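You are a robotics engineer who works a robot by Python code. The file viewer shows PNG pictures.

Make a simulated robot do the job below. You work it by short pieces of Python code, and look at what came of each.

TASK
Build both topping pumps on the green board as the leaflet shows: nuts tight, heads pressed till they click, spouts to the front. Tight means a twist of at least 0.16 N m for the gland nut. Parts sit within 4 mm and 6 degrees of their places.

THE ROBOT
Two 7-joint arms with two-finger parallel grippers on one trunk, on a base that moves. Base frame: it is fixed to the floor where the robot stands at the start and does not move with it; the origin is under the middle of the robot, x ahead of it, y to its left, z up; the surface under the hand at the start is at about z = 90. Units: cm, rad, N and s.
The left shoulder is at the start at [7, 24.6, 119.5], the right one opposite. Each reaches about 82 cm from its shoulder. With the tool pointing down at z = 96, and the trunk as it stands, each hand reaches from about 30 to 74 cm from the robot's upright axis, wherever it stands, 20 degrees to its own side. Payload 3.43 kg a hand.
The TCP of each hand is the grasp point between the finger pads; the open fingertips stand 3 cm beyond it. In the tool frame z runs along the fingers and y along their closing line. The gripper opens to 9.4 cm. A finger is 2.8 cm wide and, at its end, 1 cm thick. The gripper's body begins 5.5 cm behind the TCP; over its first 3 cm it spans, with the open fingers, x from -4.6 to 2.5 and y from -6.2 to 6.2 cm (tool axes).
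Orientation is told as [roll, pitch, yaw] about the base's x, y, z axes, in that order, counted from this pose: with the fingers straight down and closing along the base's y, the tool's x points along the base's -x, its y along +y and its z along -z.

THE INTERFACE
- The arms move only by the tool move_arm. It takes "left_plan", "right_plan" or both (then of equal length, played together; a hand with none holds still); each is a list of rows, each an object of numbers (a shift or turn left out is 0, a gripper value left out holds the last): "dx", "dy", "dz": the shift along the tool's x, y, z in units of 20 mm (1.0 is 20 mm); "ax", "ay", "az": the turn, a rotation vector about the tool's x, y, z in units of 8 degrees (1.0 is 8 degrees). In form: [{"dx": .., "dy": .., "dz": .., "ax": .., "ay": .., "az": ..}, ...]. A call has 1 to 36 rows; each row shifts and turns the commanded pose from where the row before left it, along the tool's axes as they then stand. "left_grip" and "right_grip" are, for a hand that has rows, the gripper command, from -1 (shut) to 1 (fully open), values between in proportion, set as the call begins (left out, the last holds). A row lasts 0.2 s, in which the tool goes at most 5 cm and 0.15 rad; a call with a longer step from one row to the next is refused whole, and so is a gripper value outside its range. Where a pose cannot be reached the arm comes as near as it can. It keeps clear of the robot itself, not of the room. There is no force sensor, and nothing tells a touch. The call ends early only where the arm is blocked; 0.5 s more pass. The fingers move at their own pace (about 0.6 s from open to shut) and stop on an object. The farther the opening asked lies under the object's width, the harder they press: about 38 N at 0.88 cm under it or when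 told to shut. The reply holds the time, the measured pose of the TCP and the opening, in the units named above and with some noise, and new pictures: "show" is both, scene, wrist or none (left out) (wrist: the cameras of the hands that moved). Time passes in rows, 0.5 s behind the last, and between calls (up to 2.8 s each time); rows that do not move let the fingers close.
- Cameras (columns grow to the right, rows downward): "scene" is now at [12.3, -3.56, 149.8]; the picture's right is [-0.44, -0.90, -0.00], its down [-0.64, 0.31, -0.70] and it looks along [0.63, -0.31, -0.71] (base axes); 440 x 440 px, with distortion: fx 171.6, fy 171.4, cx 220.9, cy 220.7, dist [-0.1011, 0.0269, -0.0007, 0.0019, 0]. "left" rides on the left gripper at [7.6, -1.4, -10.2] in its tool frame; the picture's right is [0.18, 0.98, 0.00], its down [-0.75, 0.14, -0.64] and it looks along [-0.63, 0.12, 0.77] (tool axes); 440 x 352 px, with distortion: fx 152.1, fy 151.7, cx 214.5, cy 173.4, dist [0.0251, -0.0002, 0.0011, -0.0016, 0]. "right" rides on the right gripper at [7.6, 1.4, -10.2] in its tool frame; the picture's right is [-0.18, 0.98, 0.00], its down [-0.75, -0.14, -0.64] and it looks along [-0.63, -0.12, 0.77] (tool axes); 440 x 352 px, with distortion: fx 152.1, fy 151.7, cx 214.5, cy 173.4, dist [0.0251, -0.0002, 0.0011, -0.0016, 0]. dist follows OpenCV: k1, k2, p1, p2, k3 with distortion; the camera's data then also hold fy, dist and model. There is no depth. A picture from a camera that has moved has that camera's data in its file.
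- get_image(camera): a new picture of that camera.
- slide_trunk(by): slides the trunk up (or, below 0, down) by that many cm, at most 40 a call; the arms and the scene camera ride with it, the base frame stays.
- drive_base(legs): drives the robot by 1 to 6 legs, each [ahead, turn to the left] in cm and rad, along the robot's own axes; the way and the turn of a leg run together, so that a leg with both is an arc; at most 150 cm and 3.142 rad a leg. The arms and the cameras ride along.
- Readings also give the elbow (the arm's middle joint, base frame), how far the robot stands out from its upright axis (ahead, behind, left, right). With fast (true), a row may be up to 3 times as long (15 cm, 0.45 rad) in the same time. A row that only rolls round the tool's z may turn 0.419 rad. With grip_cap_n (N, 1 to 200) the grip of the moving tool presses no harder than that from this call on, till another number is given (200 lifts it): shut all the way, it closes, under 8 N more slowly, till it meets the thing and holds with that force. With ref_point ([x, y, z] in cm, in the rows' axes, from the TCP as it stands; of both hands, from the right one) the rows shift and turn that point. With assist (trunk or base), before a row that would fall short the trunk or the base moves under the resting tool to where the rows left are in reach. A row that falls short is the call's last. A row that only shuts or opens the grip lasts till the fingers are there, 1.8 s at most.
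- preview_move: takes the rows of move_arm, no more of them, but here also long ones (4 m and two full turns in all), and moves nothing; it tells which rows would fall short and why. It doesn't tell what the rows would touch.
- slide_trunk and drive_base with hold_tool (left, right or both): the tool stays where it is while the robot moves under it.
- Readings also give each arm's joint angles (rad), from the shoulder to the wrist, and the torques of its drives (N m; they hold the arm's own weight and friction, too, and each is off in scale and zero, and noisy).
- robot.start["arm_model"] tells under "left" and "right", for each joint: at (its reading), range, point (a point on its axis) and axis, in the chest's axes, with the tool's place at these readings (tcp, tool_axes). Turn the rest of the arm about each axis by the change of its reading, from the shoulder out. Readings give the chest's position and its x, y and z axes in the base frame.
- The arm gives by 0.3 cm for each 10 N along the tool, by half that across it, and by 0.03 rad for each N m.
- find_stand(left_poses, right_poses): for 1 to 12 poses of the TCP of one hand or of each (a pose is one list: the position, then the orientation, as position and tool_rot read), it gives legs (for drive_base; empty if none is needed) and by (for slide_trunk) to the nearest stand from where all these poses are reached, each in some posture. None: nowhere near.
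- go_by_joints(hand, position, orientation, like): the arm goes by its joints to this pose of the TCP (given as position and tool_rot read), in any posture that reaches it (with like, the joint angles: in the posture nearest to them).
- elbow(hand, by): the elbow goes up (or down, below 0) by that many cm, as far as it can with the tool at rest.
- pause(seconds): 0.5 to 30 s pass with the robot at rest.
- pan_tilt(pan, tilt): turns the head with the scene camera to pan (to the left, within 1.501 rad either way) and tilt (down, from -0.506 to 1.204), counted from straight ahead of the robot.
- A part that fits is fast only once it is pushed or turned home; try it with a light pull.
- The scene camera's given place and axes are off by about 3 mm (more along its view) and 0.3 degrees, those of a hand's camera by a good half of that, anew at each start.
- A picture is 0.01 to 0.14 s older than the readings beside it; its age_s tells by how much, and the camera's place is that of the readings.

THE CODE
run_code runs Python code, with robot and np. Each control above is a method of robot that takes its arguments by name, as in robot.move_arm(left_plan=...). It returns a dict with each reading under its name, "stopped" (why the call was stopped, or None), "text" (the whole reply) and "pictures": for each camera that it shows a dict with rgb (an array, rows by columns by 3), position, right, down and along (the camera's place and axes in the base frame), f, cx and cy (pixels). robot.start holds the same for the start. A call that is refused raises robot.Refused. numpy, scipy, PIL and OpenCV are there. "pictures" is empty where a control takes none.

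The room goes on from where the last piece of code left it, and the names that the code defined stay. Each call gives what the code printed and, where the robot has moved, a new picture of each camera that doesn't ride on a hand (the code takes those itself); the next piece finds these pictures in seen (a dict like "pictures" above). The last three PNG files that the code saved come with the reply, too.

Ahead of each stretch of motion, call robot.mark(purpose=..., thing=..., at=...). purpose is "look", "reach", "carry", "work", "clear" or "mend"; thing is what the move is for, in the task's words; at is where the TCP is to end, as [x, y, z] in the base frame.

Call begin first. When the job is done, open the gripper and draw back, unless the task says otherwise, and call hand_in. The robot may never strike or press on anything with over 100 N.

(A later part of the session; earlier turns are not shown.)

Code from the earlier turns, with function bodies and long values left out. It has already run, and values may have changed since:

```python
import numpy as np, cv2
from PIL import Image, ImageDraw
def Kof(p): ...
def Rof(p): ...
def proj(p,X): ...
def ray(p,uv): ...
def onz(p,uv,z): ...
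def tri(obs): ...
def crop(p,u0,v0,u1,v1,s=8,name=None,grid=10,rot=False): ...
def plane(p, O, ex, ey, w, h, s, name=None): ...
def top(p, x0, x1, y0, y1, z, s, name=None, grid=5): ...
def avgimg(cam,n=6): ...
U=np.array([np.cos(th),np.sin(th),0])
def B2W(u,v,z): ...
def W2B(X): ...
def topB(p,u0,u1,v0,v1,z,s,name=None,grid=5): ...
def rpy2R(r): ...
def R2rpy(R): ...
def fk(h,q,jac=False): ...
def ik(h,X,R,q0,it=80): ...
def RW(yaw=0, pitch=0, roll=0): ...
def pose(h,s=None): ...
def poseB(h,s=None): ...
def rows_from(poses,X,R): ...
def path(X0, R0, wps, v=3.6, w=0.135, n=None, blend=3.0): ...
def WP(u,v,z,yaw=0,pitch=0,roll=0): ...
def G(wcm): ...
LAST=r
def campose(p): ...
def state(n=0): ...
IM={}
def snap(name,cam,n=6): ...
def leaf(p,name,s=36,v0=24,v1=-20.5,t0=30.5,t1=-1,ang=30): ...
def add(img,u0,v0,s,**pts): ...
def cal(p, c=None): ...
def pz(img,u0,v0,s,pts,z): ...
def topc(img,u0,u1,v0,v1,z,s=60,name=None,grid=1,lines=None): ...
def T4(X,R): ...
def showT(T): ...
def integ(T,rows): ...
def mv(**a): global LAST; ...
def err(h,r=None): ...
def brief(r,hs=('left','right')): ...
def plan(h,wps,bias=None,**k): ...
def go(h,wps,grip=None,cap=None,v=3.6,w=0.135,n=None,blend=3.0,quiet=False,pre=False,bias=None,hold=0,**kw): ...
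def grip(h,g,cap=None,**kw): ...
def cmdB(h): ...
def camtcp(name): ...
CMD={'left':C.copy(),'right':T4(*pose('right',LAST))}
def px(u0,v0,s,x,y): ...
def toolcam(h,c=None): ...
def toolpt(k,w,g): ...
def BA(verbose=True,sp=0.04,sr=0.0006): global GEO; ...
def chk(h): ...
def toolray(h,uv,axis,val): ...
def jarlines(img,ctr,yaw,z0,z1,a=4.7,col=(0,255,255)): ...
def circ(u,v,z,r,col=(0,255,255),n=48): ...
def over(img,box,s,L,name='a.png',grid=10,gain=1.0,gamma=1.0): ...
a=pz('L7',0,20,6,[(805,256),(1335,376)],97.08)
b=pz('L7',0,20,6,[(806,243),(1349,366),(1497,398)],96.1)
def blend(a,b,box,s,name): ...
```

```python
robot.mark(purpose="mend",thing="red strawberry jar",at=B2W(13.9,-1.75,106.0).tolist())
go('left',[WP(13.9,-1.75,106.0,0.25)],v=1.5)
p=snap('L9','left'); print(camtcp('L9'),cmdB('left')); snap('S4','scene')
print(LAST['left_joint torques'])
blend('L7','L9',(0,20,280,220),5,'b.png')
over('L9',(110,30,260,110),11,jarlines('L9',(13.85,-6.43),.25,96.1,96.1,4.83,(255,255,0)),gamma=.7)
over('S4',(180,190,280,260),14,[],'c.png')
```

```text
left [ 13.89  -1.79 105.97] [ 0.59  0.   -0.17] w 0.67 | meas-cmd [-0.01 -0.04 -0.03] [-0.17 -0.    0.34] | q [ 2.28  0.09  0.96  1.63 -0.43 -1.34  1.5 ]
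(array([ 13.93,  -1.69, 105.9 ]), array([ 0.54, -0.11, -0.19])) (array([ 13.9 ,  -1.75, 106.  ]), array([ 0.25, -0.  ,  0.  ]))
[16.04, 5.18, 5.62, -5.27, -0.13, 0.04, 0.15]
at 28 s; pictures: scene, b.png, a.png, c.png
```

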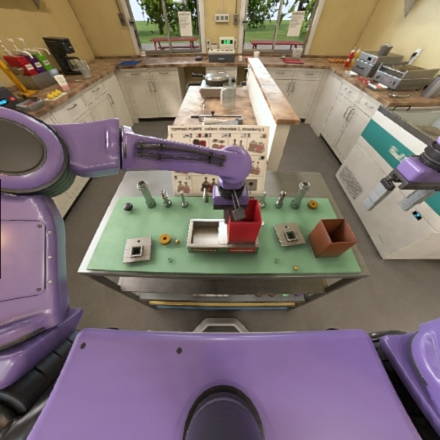

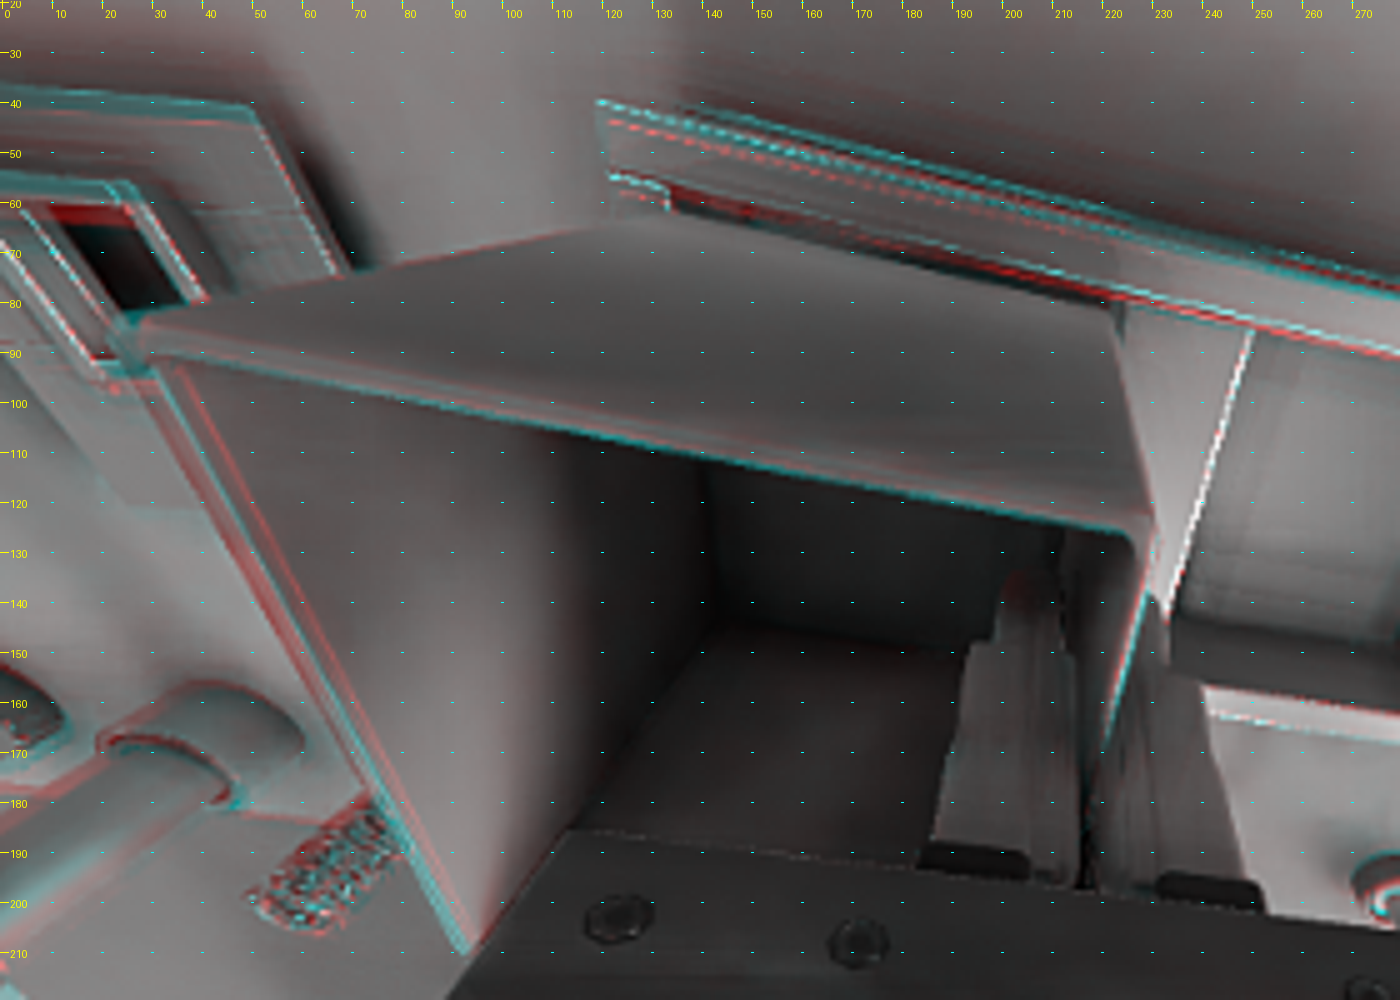

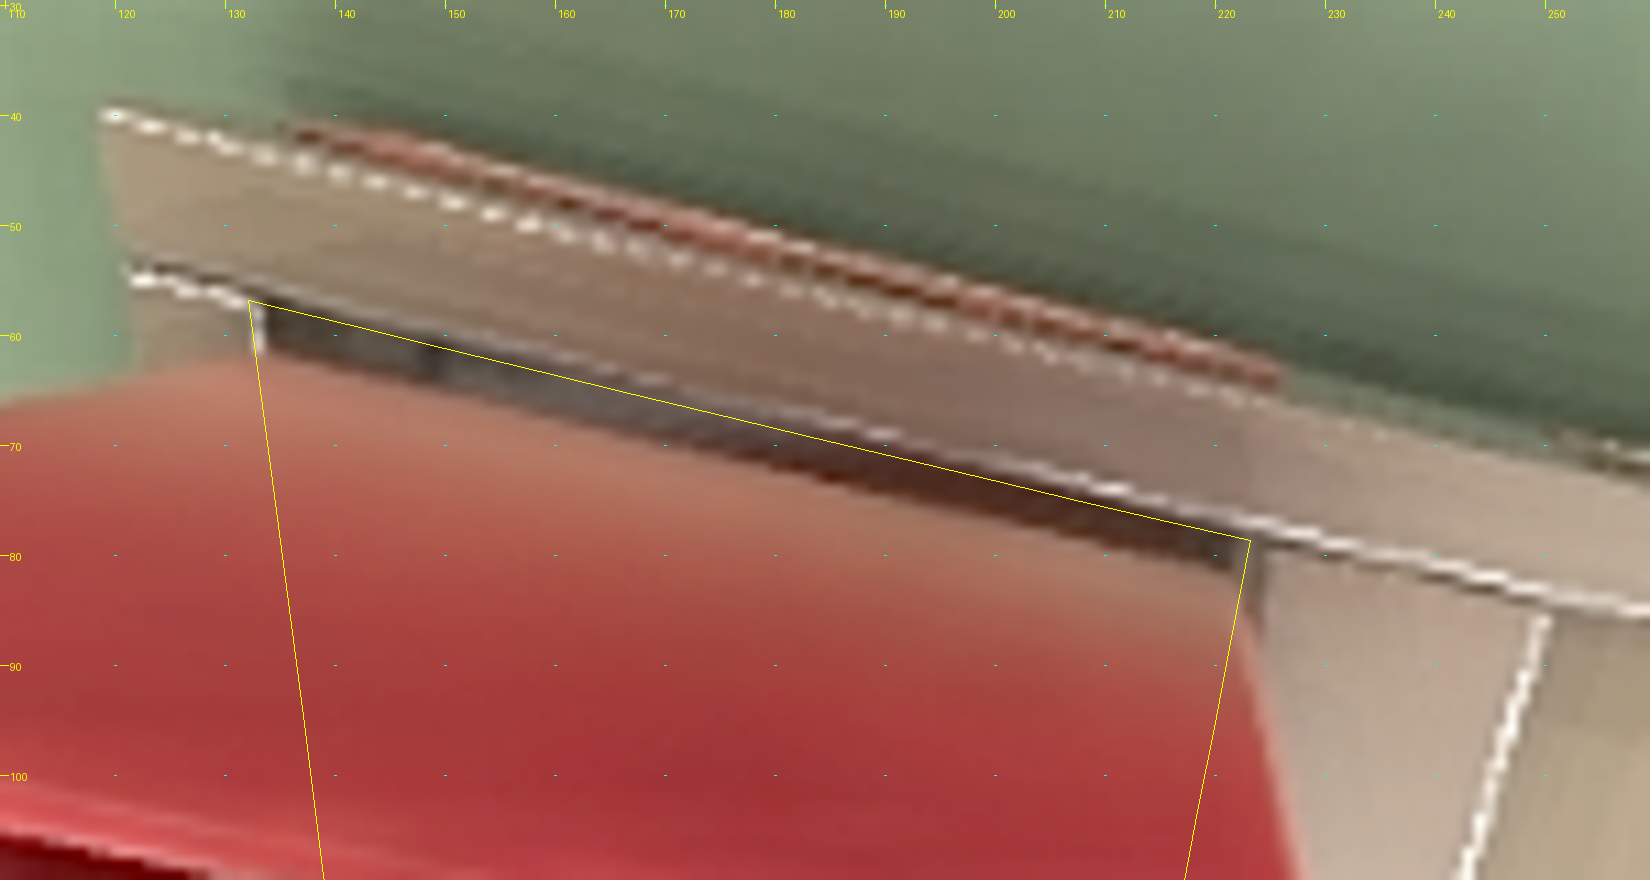

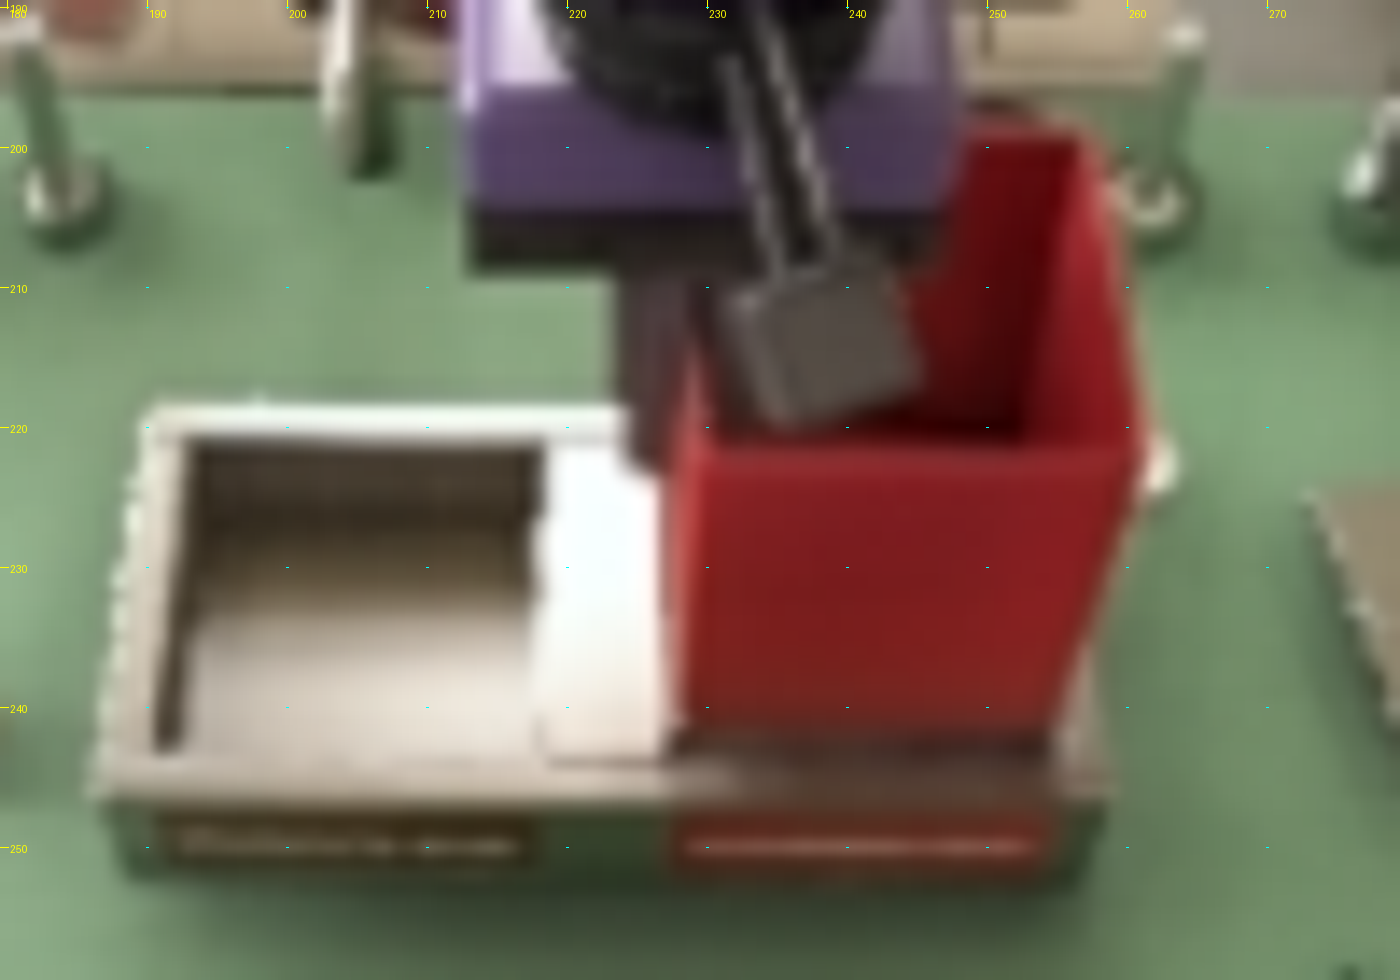

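```python
a=topc('L9',7,12,-13,3,96.1,100); b=topc('L9',7,12,-13,3,96.8,100)
def stack(ims,name,horiz=False):
    if horiz:
        o=Image.new('RGB',(sum(i.width for i in ims),max(i.height for i in ims))); x=0
        for i in ims: o.paste(i,(x,0)); x+=i.width
    else:
        o=Image.new('RGB',(max(i.width for i in ims),sum(i.height for i in ims))); y=0
        for i in ims: o.paste(i,(0,y)); y+=i.height
    o.save(name); return o
stack([a,b],'a.png')
topc('L9',7,21,-1,13,96.1,90,'b.png')
```

```text
at 28 s; pictures: a.png, b.png
```

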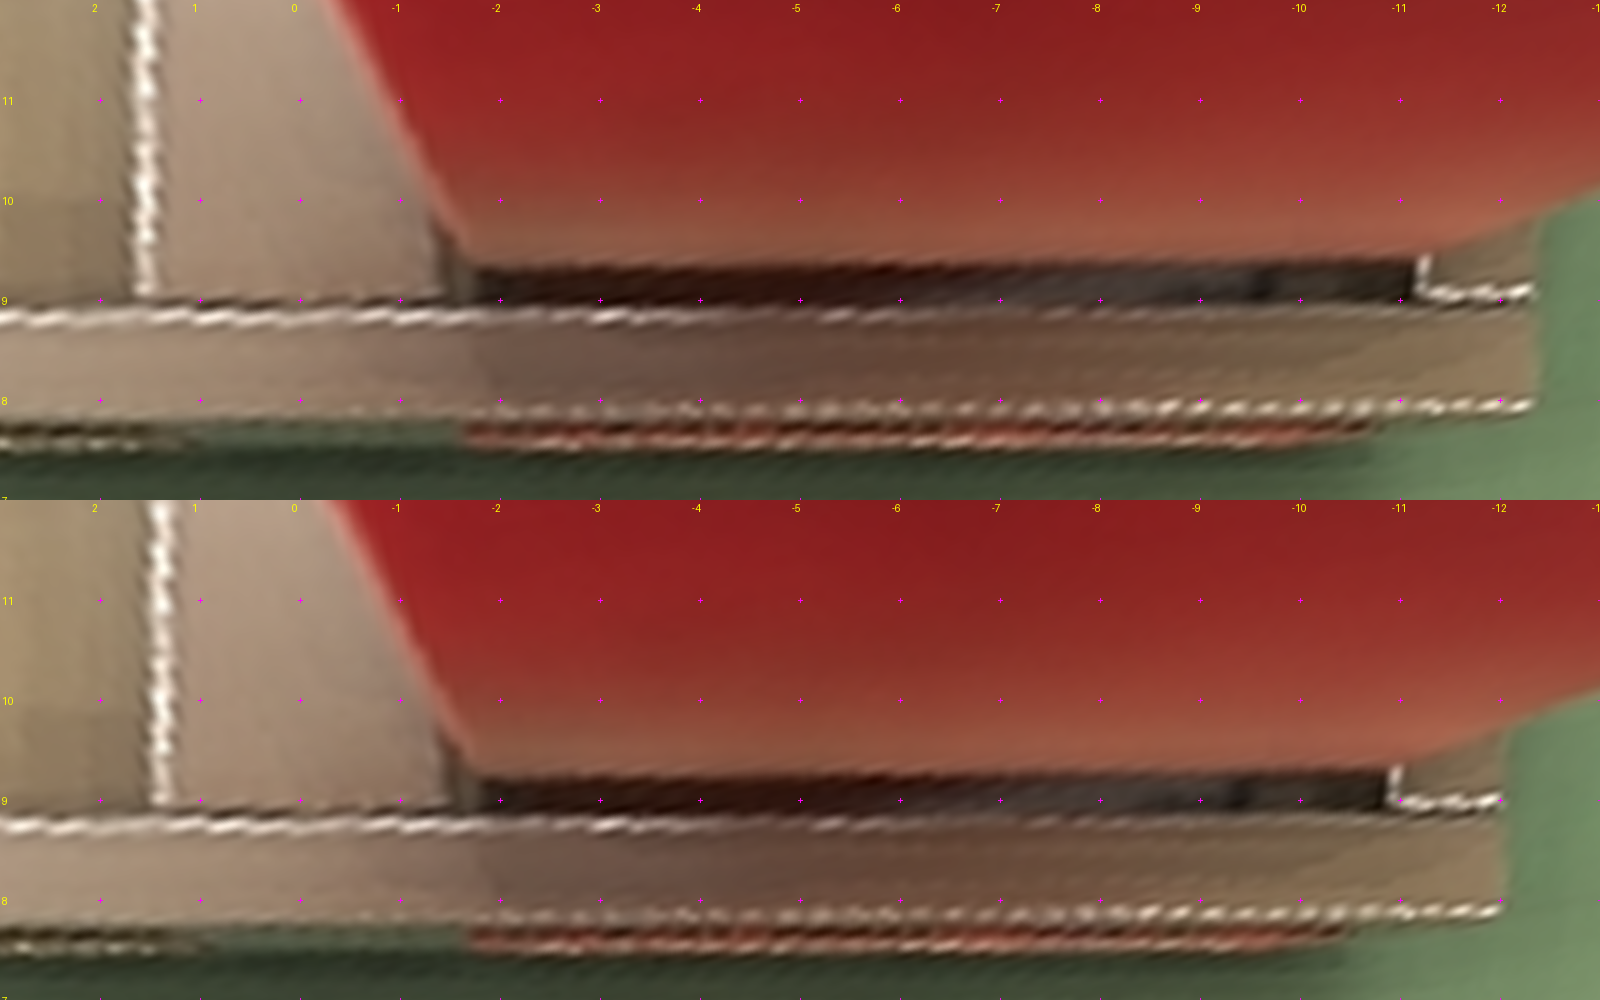

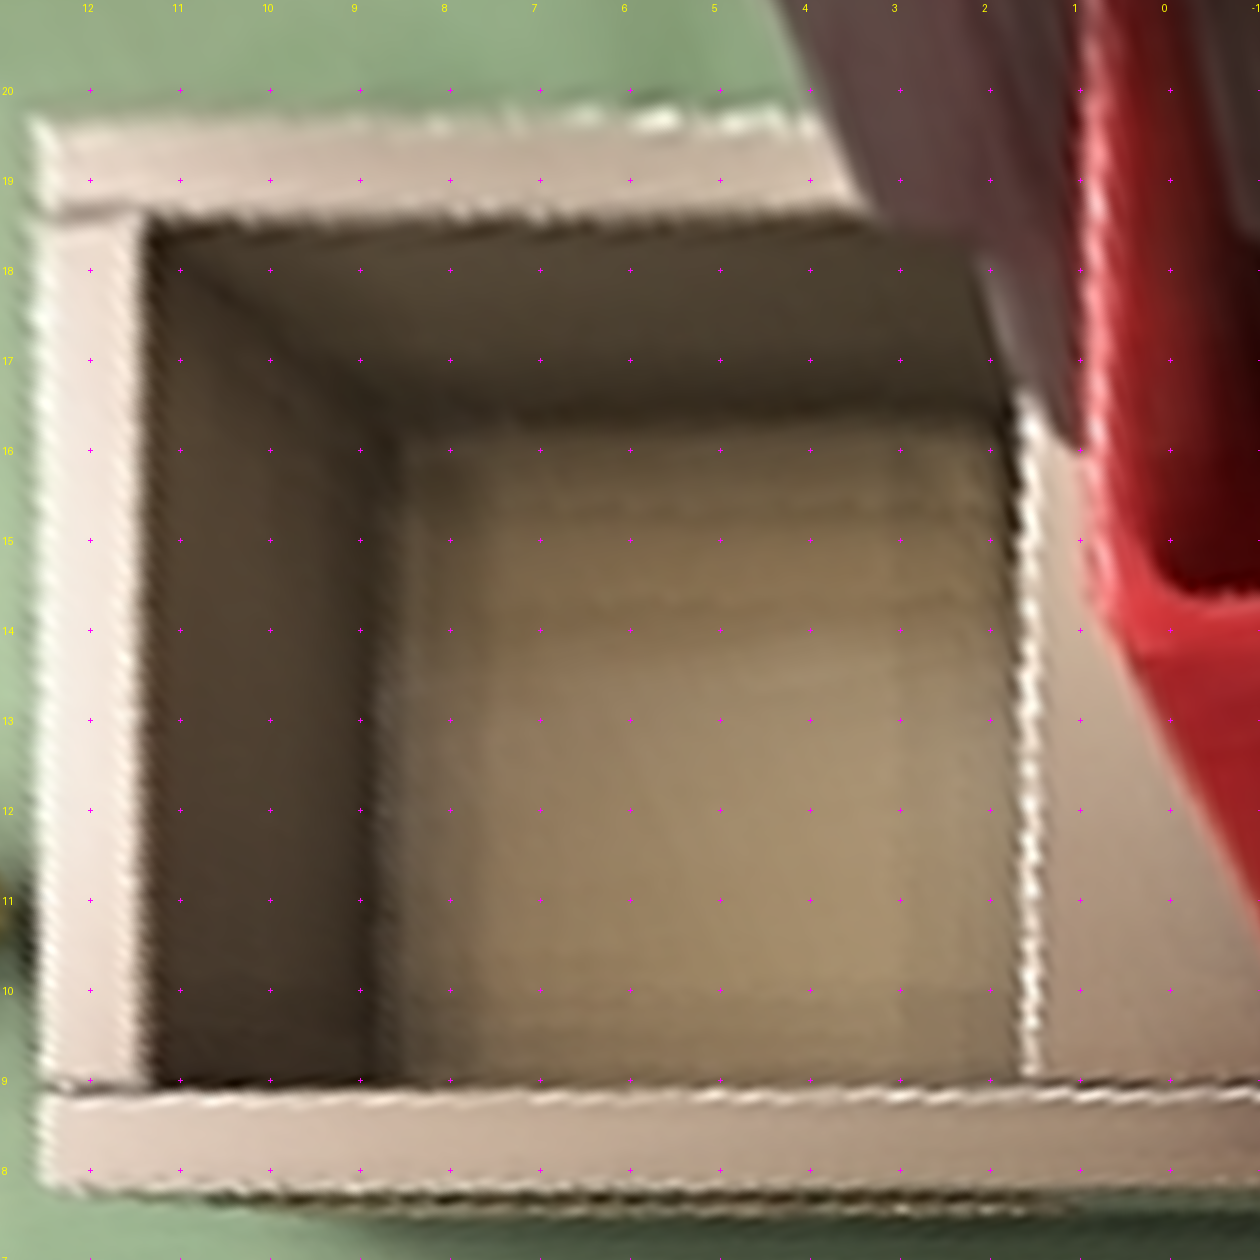

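```python
robot.mark(purpose="carry",thing="red strawberry jar",at=B2W(13.78,-1.63,100.8).tolist())
go('left',[WP(13.78,-1.63,105.6,0.2),WP(13.78,-1.63,104.6,0.2)],n=3,blend=0)
p=snap('L10','left'); print(camtcp('L10'),cmdB('left'))
print(LAST['left_joint torques'])
blend('L9','L10',(0,20,280,220),5,'b.png')
topc('L10',7,12,-13,3,96.1,100,'a.png')
```

```text
left [ 14.    -1.61 104.53] [ 0.48  0.   -0.11] w 0.67 | meas-cmd [ 0.22  0.02 -0.07] [-0.11 -0.    0.28] | q [ 2.27  0.09  0.94  1.64 -0.46 -1.3   1.5 ]
(array([ 13.91,  -1.72, 104.49]), array([ 0.39, -0.16, -0.15])) (array([ 13.78,  -1.63, 104.6 ]), array([ 0.2, -0. ,  0. ]))
[15.93, 5.45, 5.53, -5.61, -0.15, 0.05, 0.23]
at 30 s; pictures: scene, b.png, a.png
```

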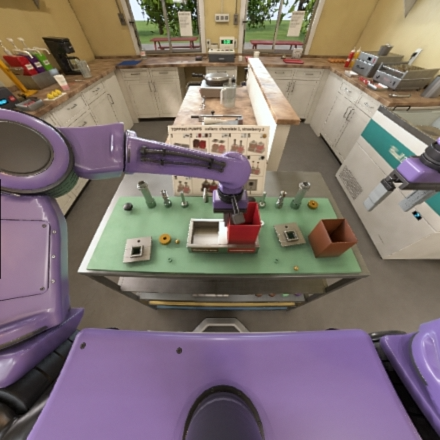

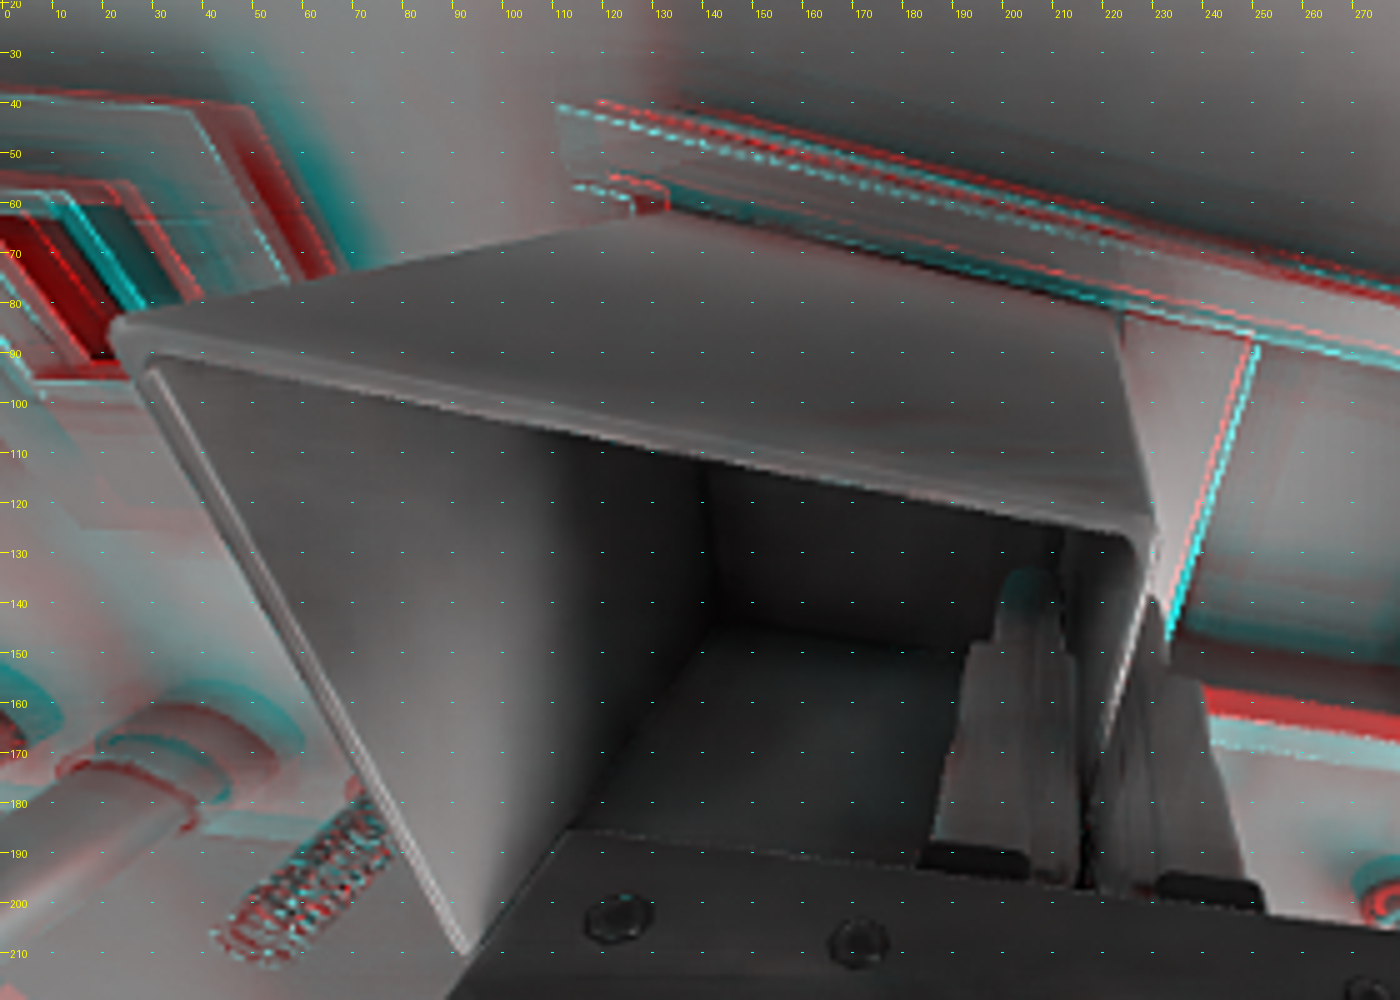

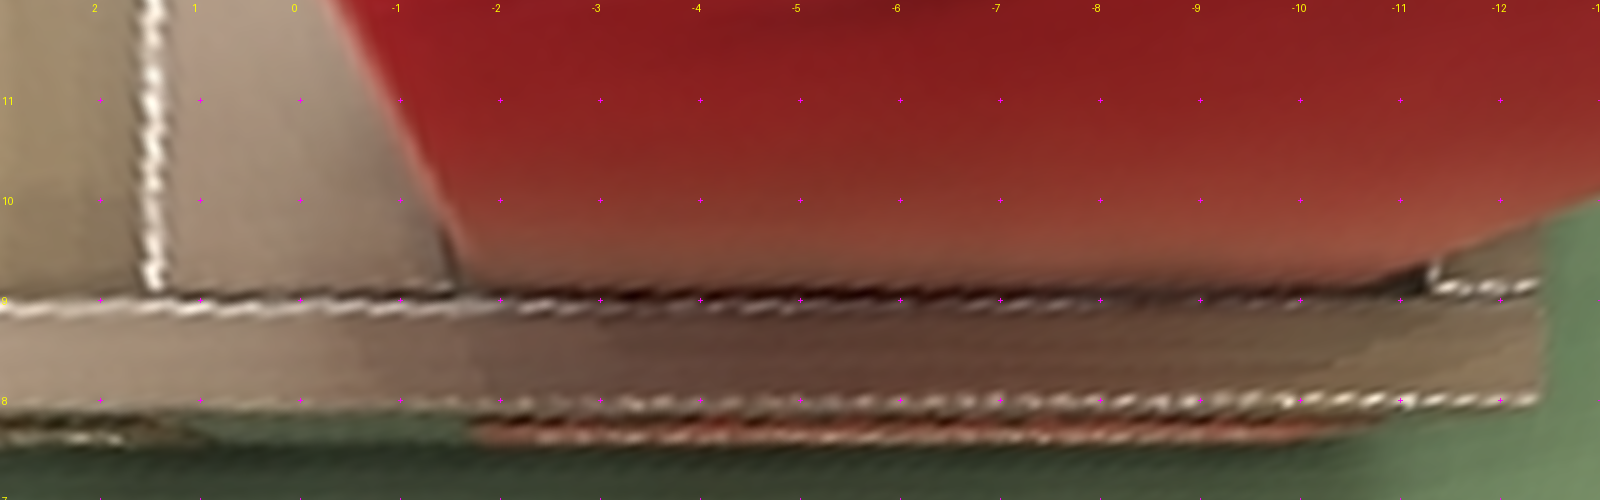

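```python
def wrench(h,r1=None,r0=None):
    # outside force on the tool (N, board axes) and moment (N m) from the change of the drive torques
    r1=r1 or LAST
    q=r1[h+'_joint angles']; X,R,J,pt=fk(h,q,True); J=J.copy(); J[:3]/=100
    dt=np.array(r1[h+'_joint torques'])-np.array(r0[h+'_joint torques'])
    W=1/np.array([.5,.5,.3,.3,.06,.06,.06])
    A=np.r_[J.T*W[:,None],np.diag([.01]*3+[.5]*3)]
    w=np.linalg.lstsq(A,np.r_[-dt*W,np.zeros(6)],rcond=None)[0]
    return np.round(w[:3],1),np.round(w[3:],2)
print(wrench('left',IM['L8']['read'],IM['L7']['read']))
r0=LAST
go('left',[WP(13.8,-1.65,100.7,0.2)],v=1.5)
print(wrench('left',LAST,r0))
p=snap('L11','left'); print(camtcp('L11'),cmdB('left'))
blend('L10','L11',(0,20,280,220),5,'b.png')
```

```text
(array([-0.8, 25.5, 32.5]), array([-1.89,  0.42, -0.14]))
left [ 13.8   -1.72 100.68] [ 0.48  0.12 -0.11] w 0.67 | meas-cmd [-0.   -0.07 -0.02] [-0.11 -0.12  0.28] | q [ 2.21  0.06  0.91  1.65 -0.54 -1.21  1.5 ]
(array([ 4.4, -0.8,  1.6]), array([0.06, 0.44, 0.01]))
(array([ 13.88,  -1.77, 100.68]), array([ 0.31,  0.12, -0.02])) (array([ 13.8 ,  -1.65, 100.7 ]), array([ 0.2, -0. ,  0. ]))
at 31 s; pictures: scene, b.png
```

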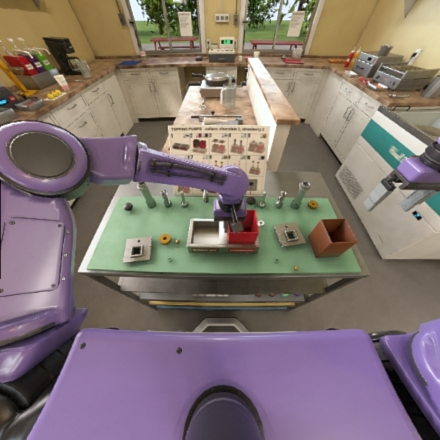

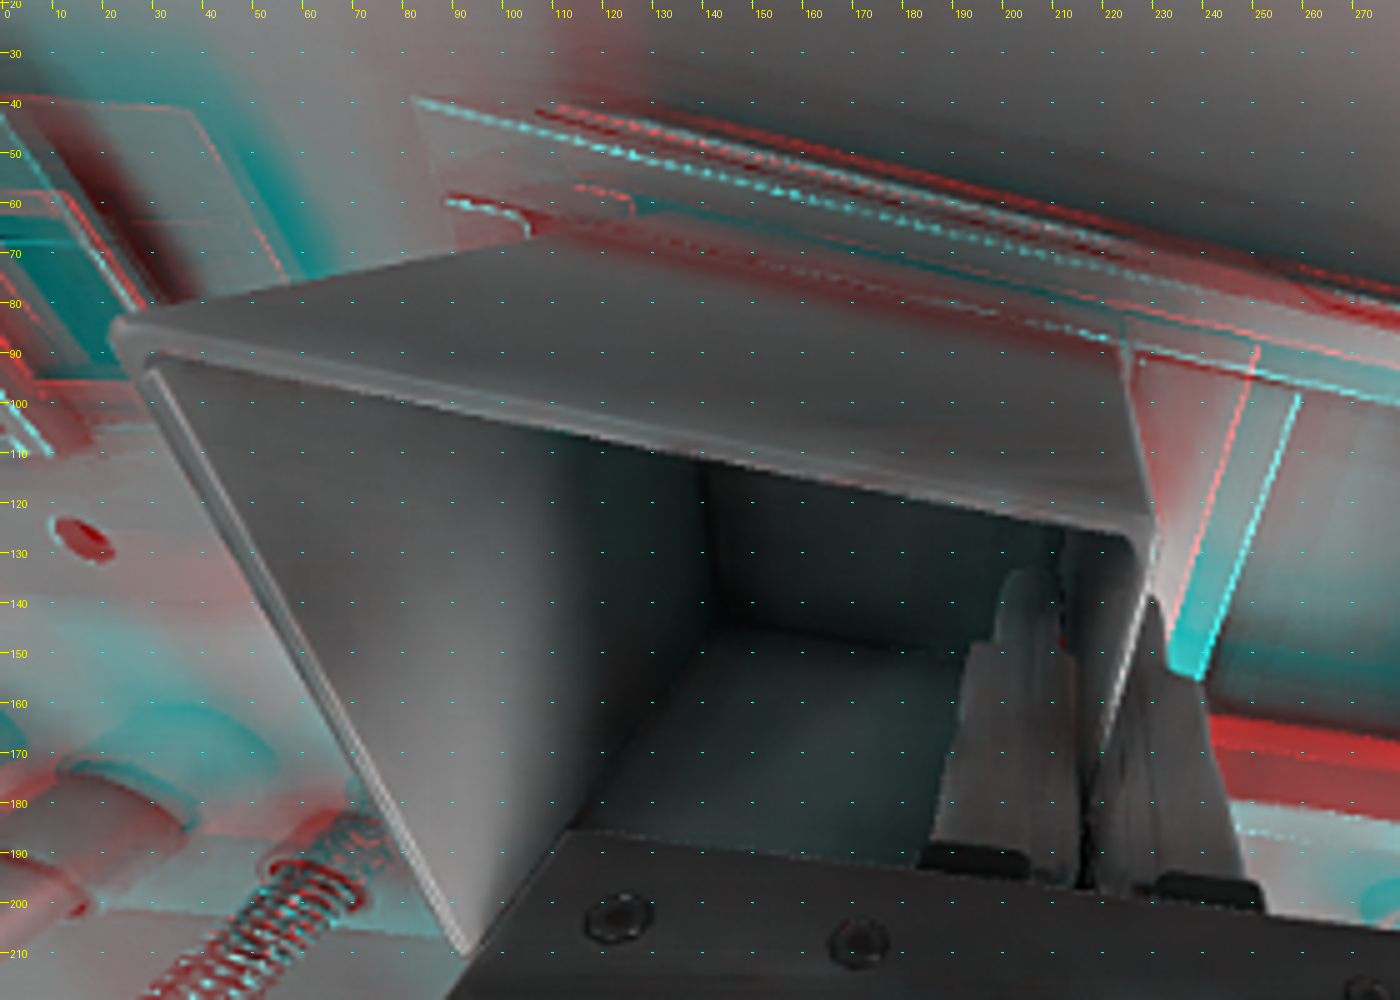

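```python
r0=LAST
go('left',[WP(13.8,-1.68,100.4,0.2)],n=1)
print(wrench('left',LAST,r0))
p=snap('L12','left'); print(camtcp('L12'),cmdB('left'))
blend('L11','L12',(0,20,280,220),5,'b.png')
```

```text
left [ 13.79  -1.73 100.68] [ 0.48  0.12 -0.11] w 0.67 | meas-cmd [-0.01 -0.05  0.28] [-0.11 -0.12  0.28] | q [ 2.2   0.06  0.91  1.65 -0.54 -1.21  1.5 ]
(array([-2.,  2.,  7.]), array([-0.25, -0.31,  0.04]))
(array([ 13.88,  -1.77, 100.68]), array([ 0.31,  0.11, -0.04])) (array([ 13.8 ,  -1.68, 100.4 ]), array([ 0.2, -0. ,  0. ]))
at 31 s; pictures: scene, b.png
```

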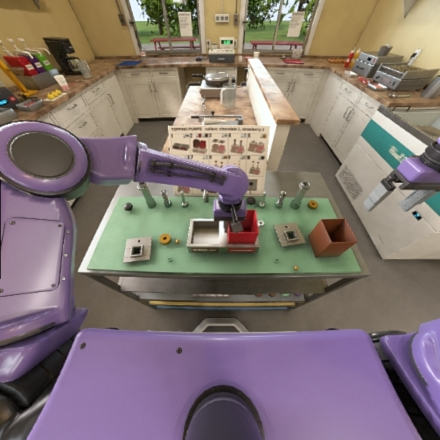

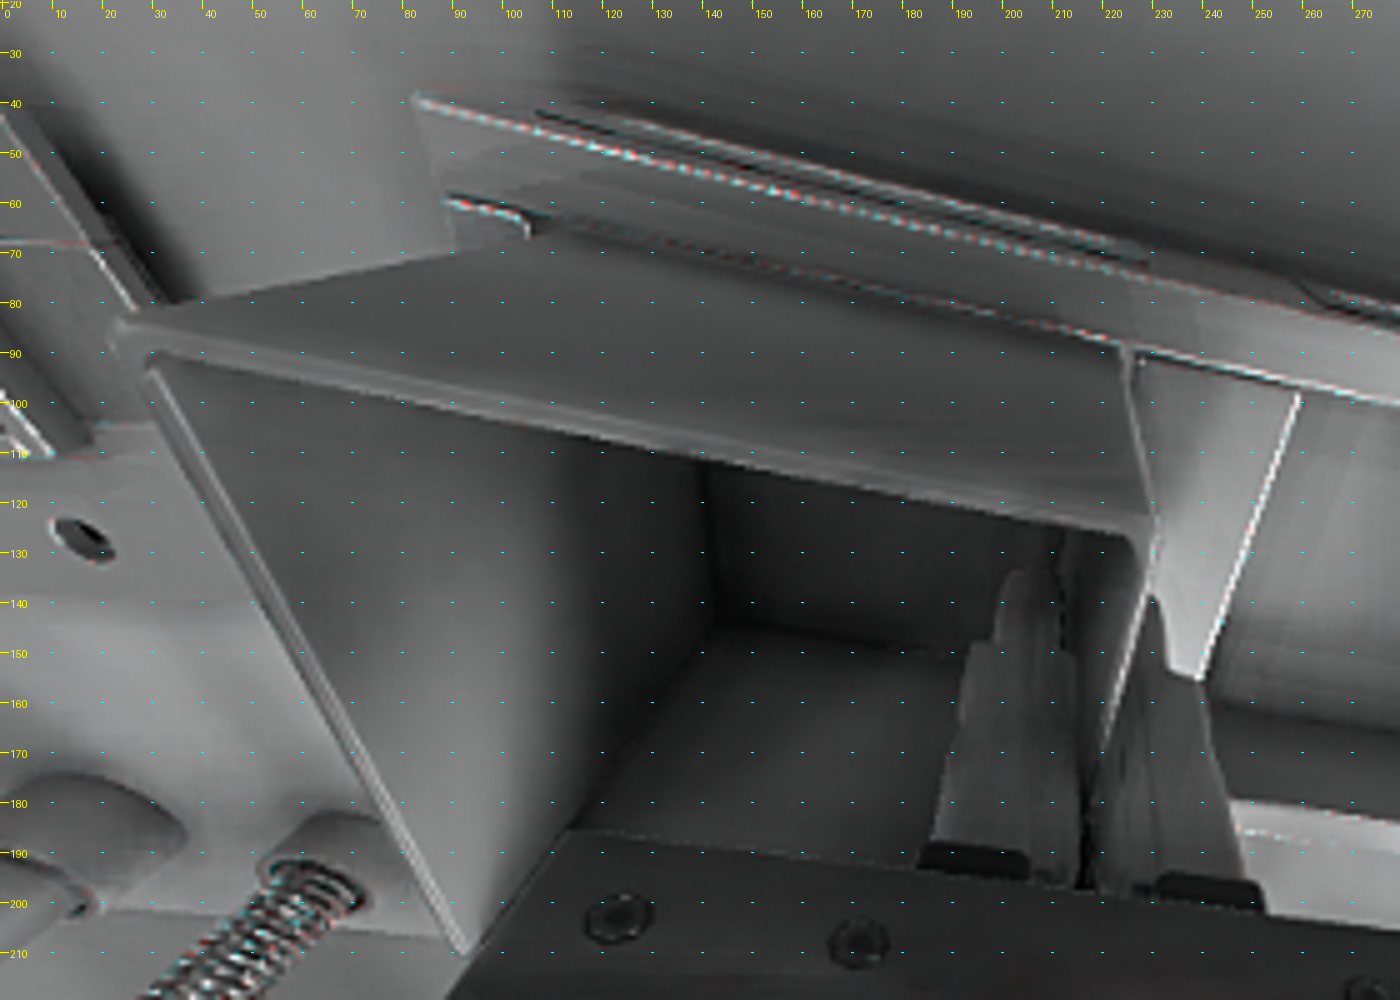

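```python
add('L1',290,35,8,bossL_FR=(533,233),bossL_FL=(680,239),bossL_BL=(575,413),bossL_BR=(441,411))
add('L1',0,0,8,bossR_FR=(718,324),bossR_FL=(881,333),bossR_BL=(948,546),bossR_BR=(793,535))
add('R1',190,50,9,bossR_FR=(824,419),bossR_FL=(1017,355),bossR_BL=(1012,535),bossR_BR=(832,596))
add('S1',80,175,10,bossL_FR=(619,808),bossL_FL=(492,822),bossL_BL=(508,708),bossL_BR=(628,697))
BA(['boss','lid','nut','col','ball'])
a=topc('L1',1,16,24,39,92.5,50); b=topc('L1',1,16,24,39,93.5,50)
c=topc('R1',8,23,-33,-18,92.5,50); d=topc('R1',8,23,-33,-18,93.5,50)
stack([a,b],'a.png',True); stack([c,d],'b.png',True)
```

```text
left [ 0.019  0.051 -0.005] [-0.047  0.138  0.052] sd [0.023 0.07  0.102] [0.093 0.06  0.052] [  7.57  -1.39 -10.24]
right [0.053 0.101 0.326] [-0.307 -0.098  0.121] sd [0.024 0.071 0.101] [0.106 0.061 0.055] [  7.31   1.42 -10.02]
scene [ 0.044 -0.085 -0.061] [ 0.059  0.052 -0.093] sd [0.138 0.158 0.113] [0.131 0.096 0.06 ] 
geo [ 2.43 -6.52  3.91  2.15  1.31 -1.27  2.97  0.08] tool res [0.2 0.  0.1 0.2 0.2 0.2 0.2 2.3 0.3 0.3 2.7 0.1 0.2 0.2 0.2 0.5 0.4 0.9 1.6]
colA [ 20.71 -15.33  92.23] sd [0.11 0.06 0.15] L1:0.1 R1:0.2 S1:0.1 R0:0.3
nutL [12.78 21.95 92.86] sd [0.11 0.07 0.15] L1:0.0 S1:0.1 L0:0.1 R0:0.0 S0:0.1
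ballL [12.02 17.2  92.  ] sd [0.11 0.09 0.18] L1:0.2 S1:0.2 R0:0.1 S0:0.1
lidL_FR [ 4.24 25.85 92.43] sd [0.09 0.07 0.15] L1:0.4 S1:0.1 L0:0.4 R0:0.3 S0:0.4
lidL_FL [ 2.74 35.55 92.39] sd [0.1  0.09 0.14] L1:0.1 S1:0.2 L0:0.5 R0:0.1 S0:0.3
lidL_BL [12.31 37.15 92.67] sd [0.08 0.05 0.12] L1:0.2 S1:0.6 L0:1.1 L4:0.3 L5:0.4
lidL_BR [13.82 27.56 92.48] sd [0.09 0.06 0.12] L1:0.3 S1:0.4 L0:0.9 R0:0.9 S0:0.4 L4:0.2
lidL_h [11.55 32.   92.55] sd [0.08 0.05 0.11] L1:0.2 S1:0.2 L0:0.4 R0:0.2 S0:0.2 L4:0.8 L5:0.3
lidR_FR [ 11.5  -31.43  92.39] sd [0.1  0.2  0.31] L1:0.0 S1:0.0
lidR_FL [  9.94 -21.76  92.57] sd [0.1  0.06 0.15] L1:0.2 R1:0.4 S1:0.3 R0:0.7
lidR_BL [ 19.52 -20.19  92.56] sd [0.11 0.06 0.15] L1:0.3 R1:0.1 S1:0.3 R0:0.3
lidR_BR [ 21.1  -29.94  92.42] sd [0.14 0.28 0.41] L1:0.2 S1:0.3
lidR_h [ 18.79 -25.33  92.46] sd [0.11 0.07 0.15] L1:0.1 R1:0.1 S1:0.1 R0:0.3
nutR [ 31.06 -40.34  92.75] sd [0.14 0.12 0.19] L1:0.1 R1:0.0 S1:0.1
ballR [  1.75 -25.39  92.04] sd [0.09 0.06 0.15] R1:0.0 S1:0.1 R0:0.1 S0:0.2
colB [30.8  -0.1  92.19] sd [0.12 0.07 0.14] R1:0.0 L1:0.2 S1:0.2 L0:0.1 S0:0.0
bossL_FR [ 5.25 28.79 93.53] sd [0.11 0.18 0.26] L1:0.2 S1:0.4
bossL_FL [ 4.67 33.45 92.94] sd [0.11 0.18 0.25] L1:0.2 S1:0.3
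bossL_BL [ 8.9  33.82 93.37] sd [0.14 0.26 0.34] L1:0.4 S1:0.7
bossL_BR [ 9.48 29.41 93.77] sd [0.12 0.17 0.26] L1:0.1 S1:0.1
bossR_FR [ 12.57 -28.37  93.14] sd [0.1  0.07 0.15] L1:0.0 R1:0.0
bossR_FL [ 11.87 -24.23  93.44] sd [0.1  0.06 0.15] L1:0.1 R1:0.1
bossR_BL [ 16.2  -23.52  93.42] sd [0.11 0.07 0.16] L1:0.3 R1:0.3
bossR_BR [ 16.93 -27.77  93.3 ] sd [0.1  0.07 0.16] L1:0.0 R1:0.0
at 31 s; pictures: a.png, b.png
```

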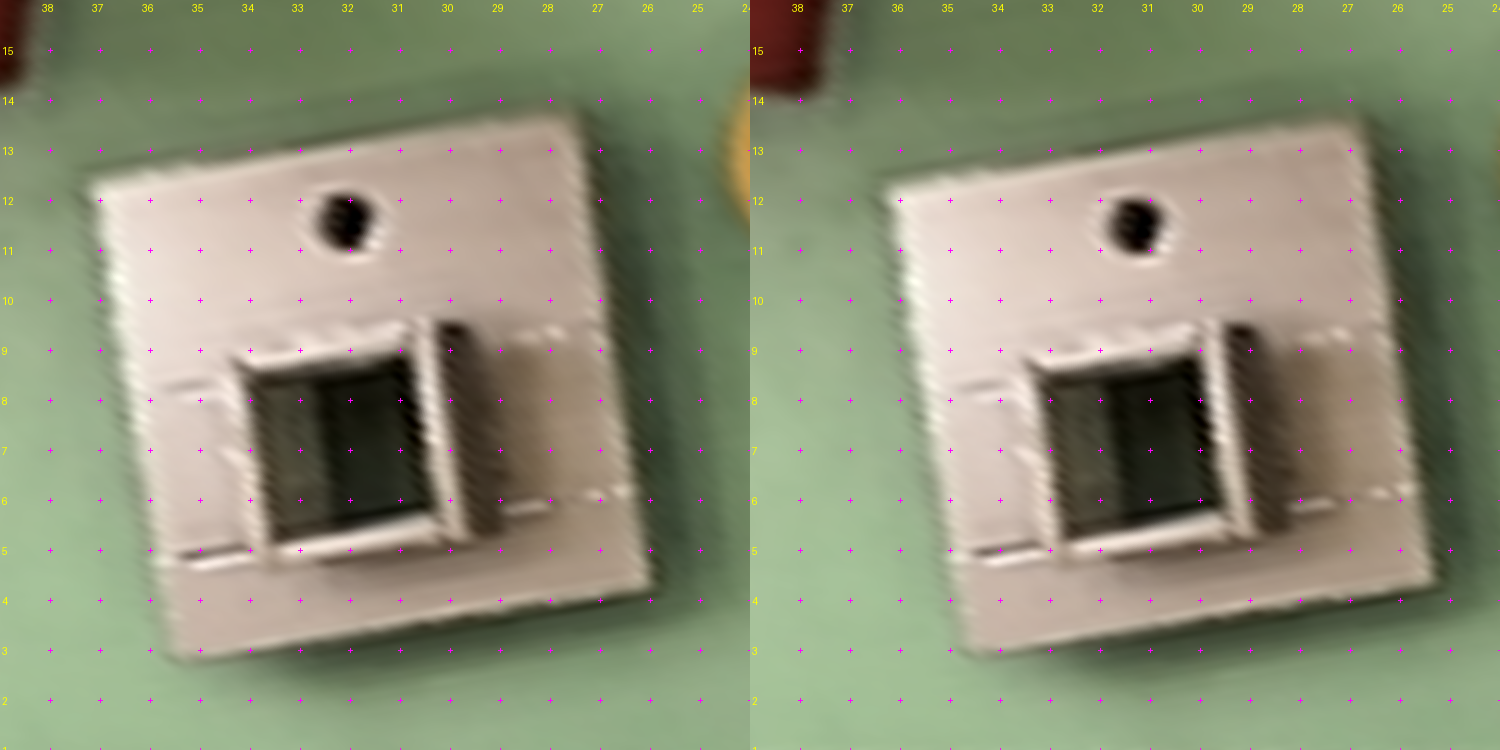

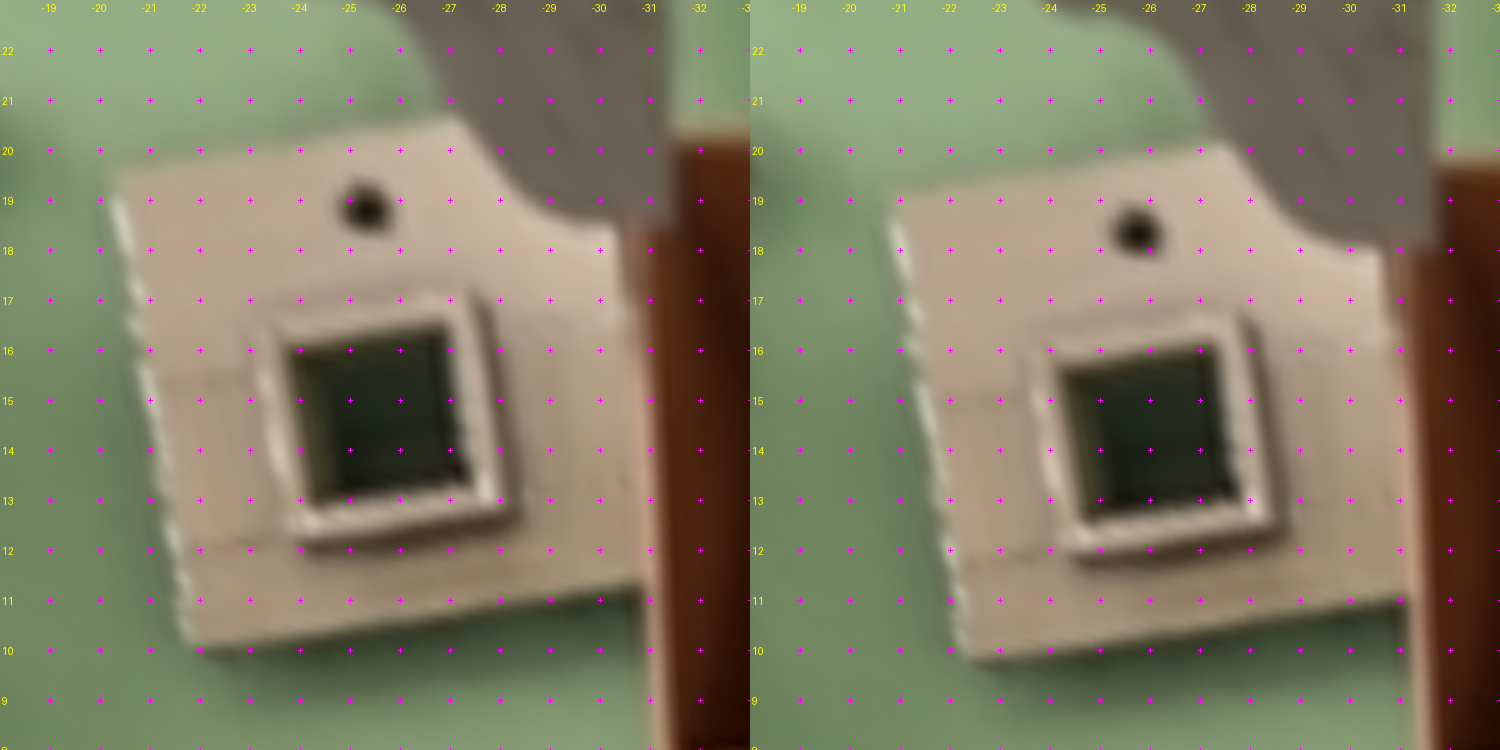

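```python
src6=r'''
def go2(L,Rr,gl=None,gr=None,preL=0,preR=0,kl={},kr={},pre=False,**kw):
    a=[dict(dx=0.)]*preL+plan('left',L,**kl); b=[dict(dx=0.)]*preR+plan('right',Rr,**kr)
    n=max(len(a),len(b)); a+=[dict(dx=0.)]*(n-len(a)); b+=[dict(dx=0.)]*(n-len(b))
    if pre:
        r=robot.preview_move(left_plan=a[:36],right_plan=b[:36]); print(n,r['text']); return r
    for i in range(0,n,36):
        k=dict(left_plan=a[i:i+36],right_plan=b[i:i+36])
        if gl is not None: k['left_grip']=gl
        if gr is not None: k['right_grip']=gr
        r=mv(**k,**kw)
        if r.get('stopped'): print(r['text']); break
    brief(r); return r
def look(name,h,n=6):
    p=snap(name,h,n); t=camtcp(name); c=cmdB(h); print(name,'cam-tcp',*t,'cam-cmd',np.round(t[0]-c[0],2),np.round(t[1]-c[1],2)); p['cmd']=CMD[h].copy(); return p
'''
open('lib6.py','w').write(src6); exec(src6)
CMD['right'][:3,3]-=0.12*U
Lw=[WP(13.8,-1.7,108.5,0.2),WP(10.5,15,108,-60),WP(8,27,104,-130),WP(7.1,31.35,100,-171)]
Rw=[WP(10.89,-42.88,108,2.2),WP(10.89,-42.88,100.4,2.2)]
go2(Lw,Rw,preL=1,kl=dict(w=0.14),kr=dict(v=2),pre=True)
```

```text
26 every row is in reach
at 31 s; pictures: scene
```

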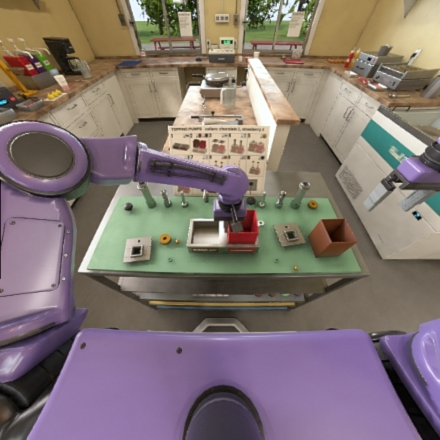

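```python
robot.mark(purpose="reach",thing="brown chocolate jar (right hand); left hand leaves the red jar for the left lid",at=B2W(10.89,-42.88,100.4).tolist())
go2(Lw,Rw,gl=G(6.2),gr=G(3.0),preL=1,kl=dict(w=0.14),kr=dict(v=2))
look('L13','left'); look('R2','right'); snap('S5','scene')
crop(IM['L13'],0,0,440,240,4,'a.png',grid=20)
crop(IM['R2'],0,0,440,240,4,'b.png',grid=20)
```

```text
left [ 7.22 31.2  99.9 ] [-170.91   -0.15   -0.14] w 6.15 | meas-cmd [ 0.12 -0.15 -0.1 ] [-0.14  0.15  0.09] | q [ 2.02  1.42  1.09  2.25 -0.97 -1.81 -1.61]
right [ 10.95 -42.79 100.24] [ 1.97 -0.29  0.16] w 2.99 | meas-cmd [ 0.06  0.09 -0.16] [ 0.16  0.29 -0.23] | q [ 2.58  0.02 -0.56  1.96  0.64 -0.85 -0.62]
L13 cam-tcp [ 7.22 31.36 99.99] [-170.81   -0.21   -0.08] cam-cmd [ 0.12  0.01 -0.01] [ 0.19 -0.21 -0.08]
R2 cam-tcp [ 10.82 -42.89 100.3 ] [ 2.03 -0.31  0.18] cam-cmd [-0.07 -0.01 -0.1 ] [-0.17 -0.31  0.18]
at 37 s; pictures: scene, a.png, b.png
```

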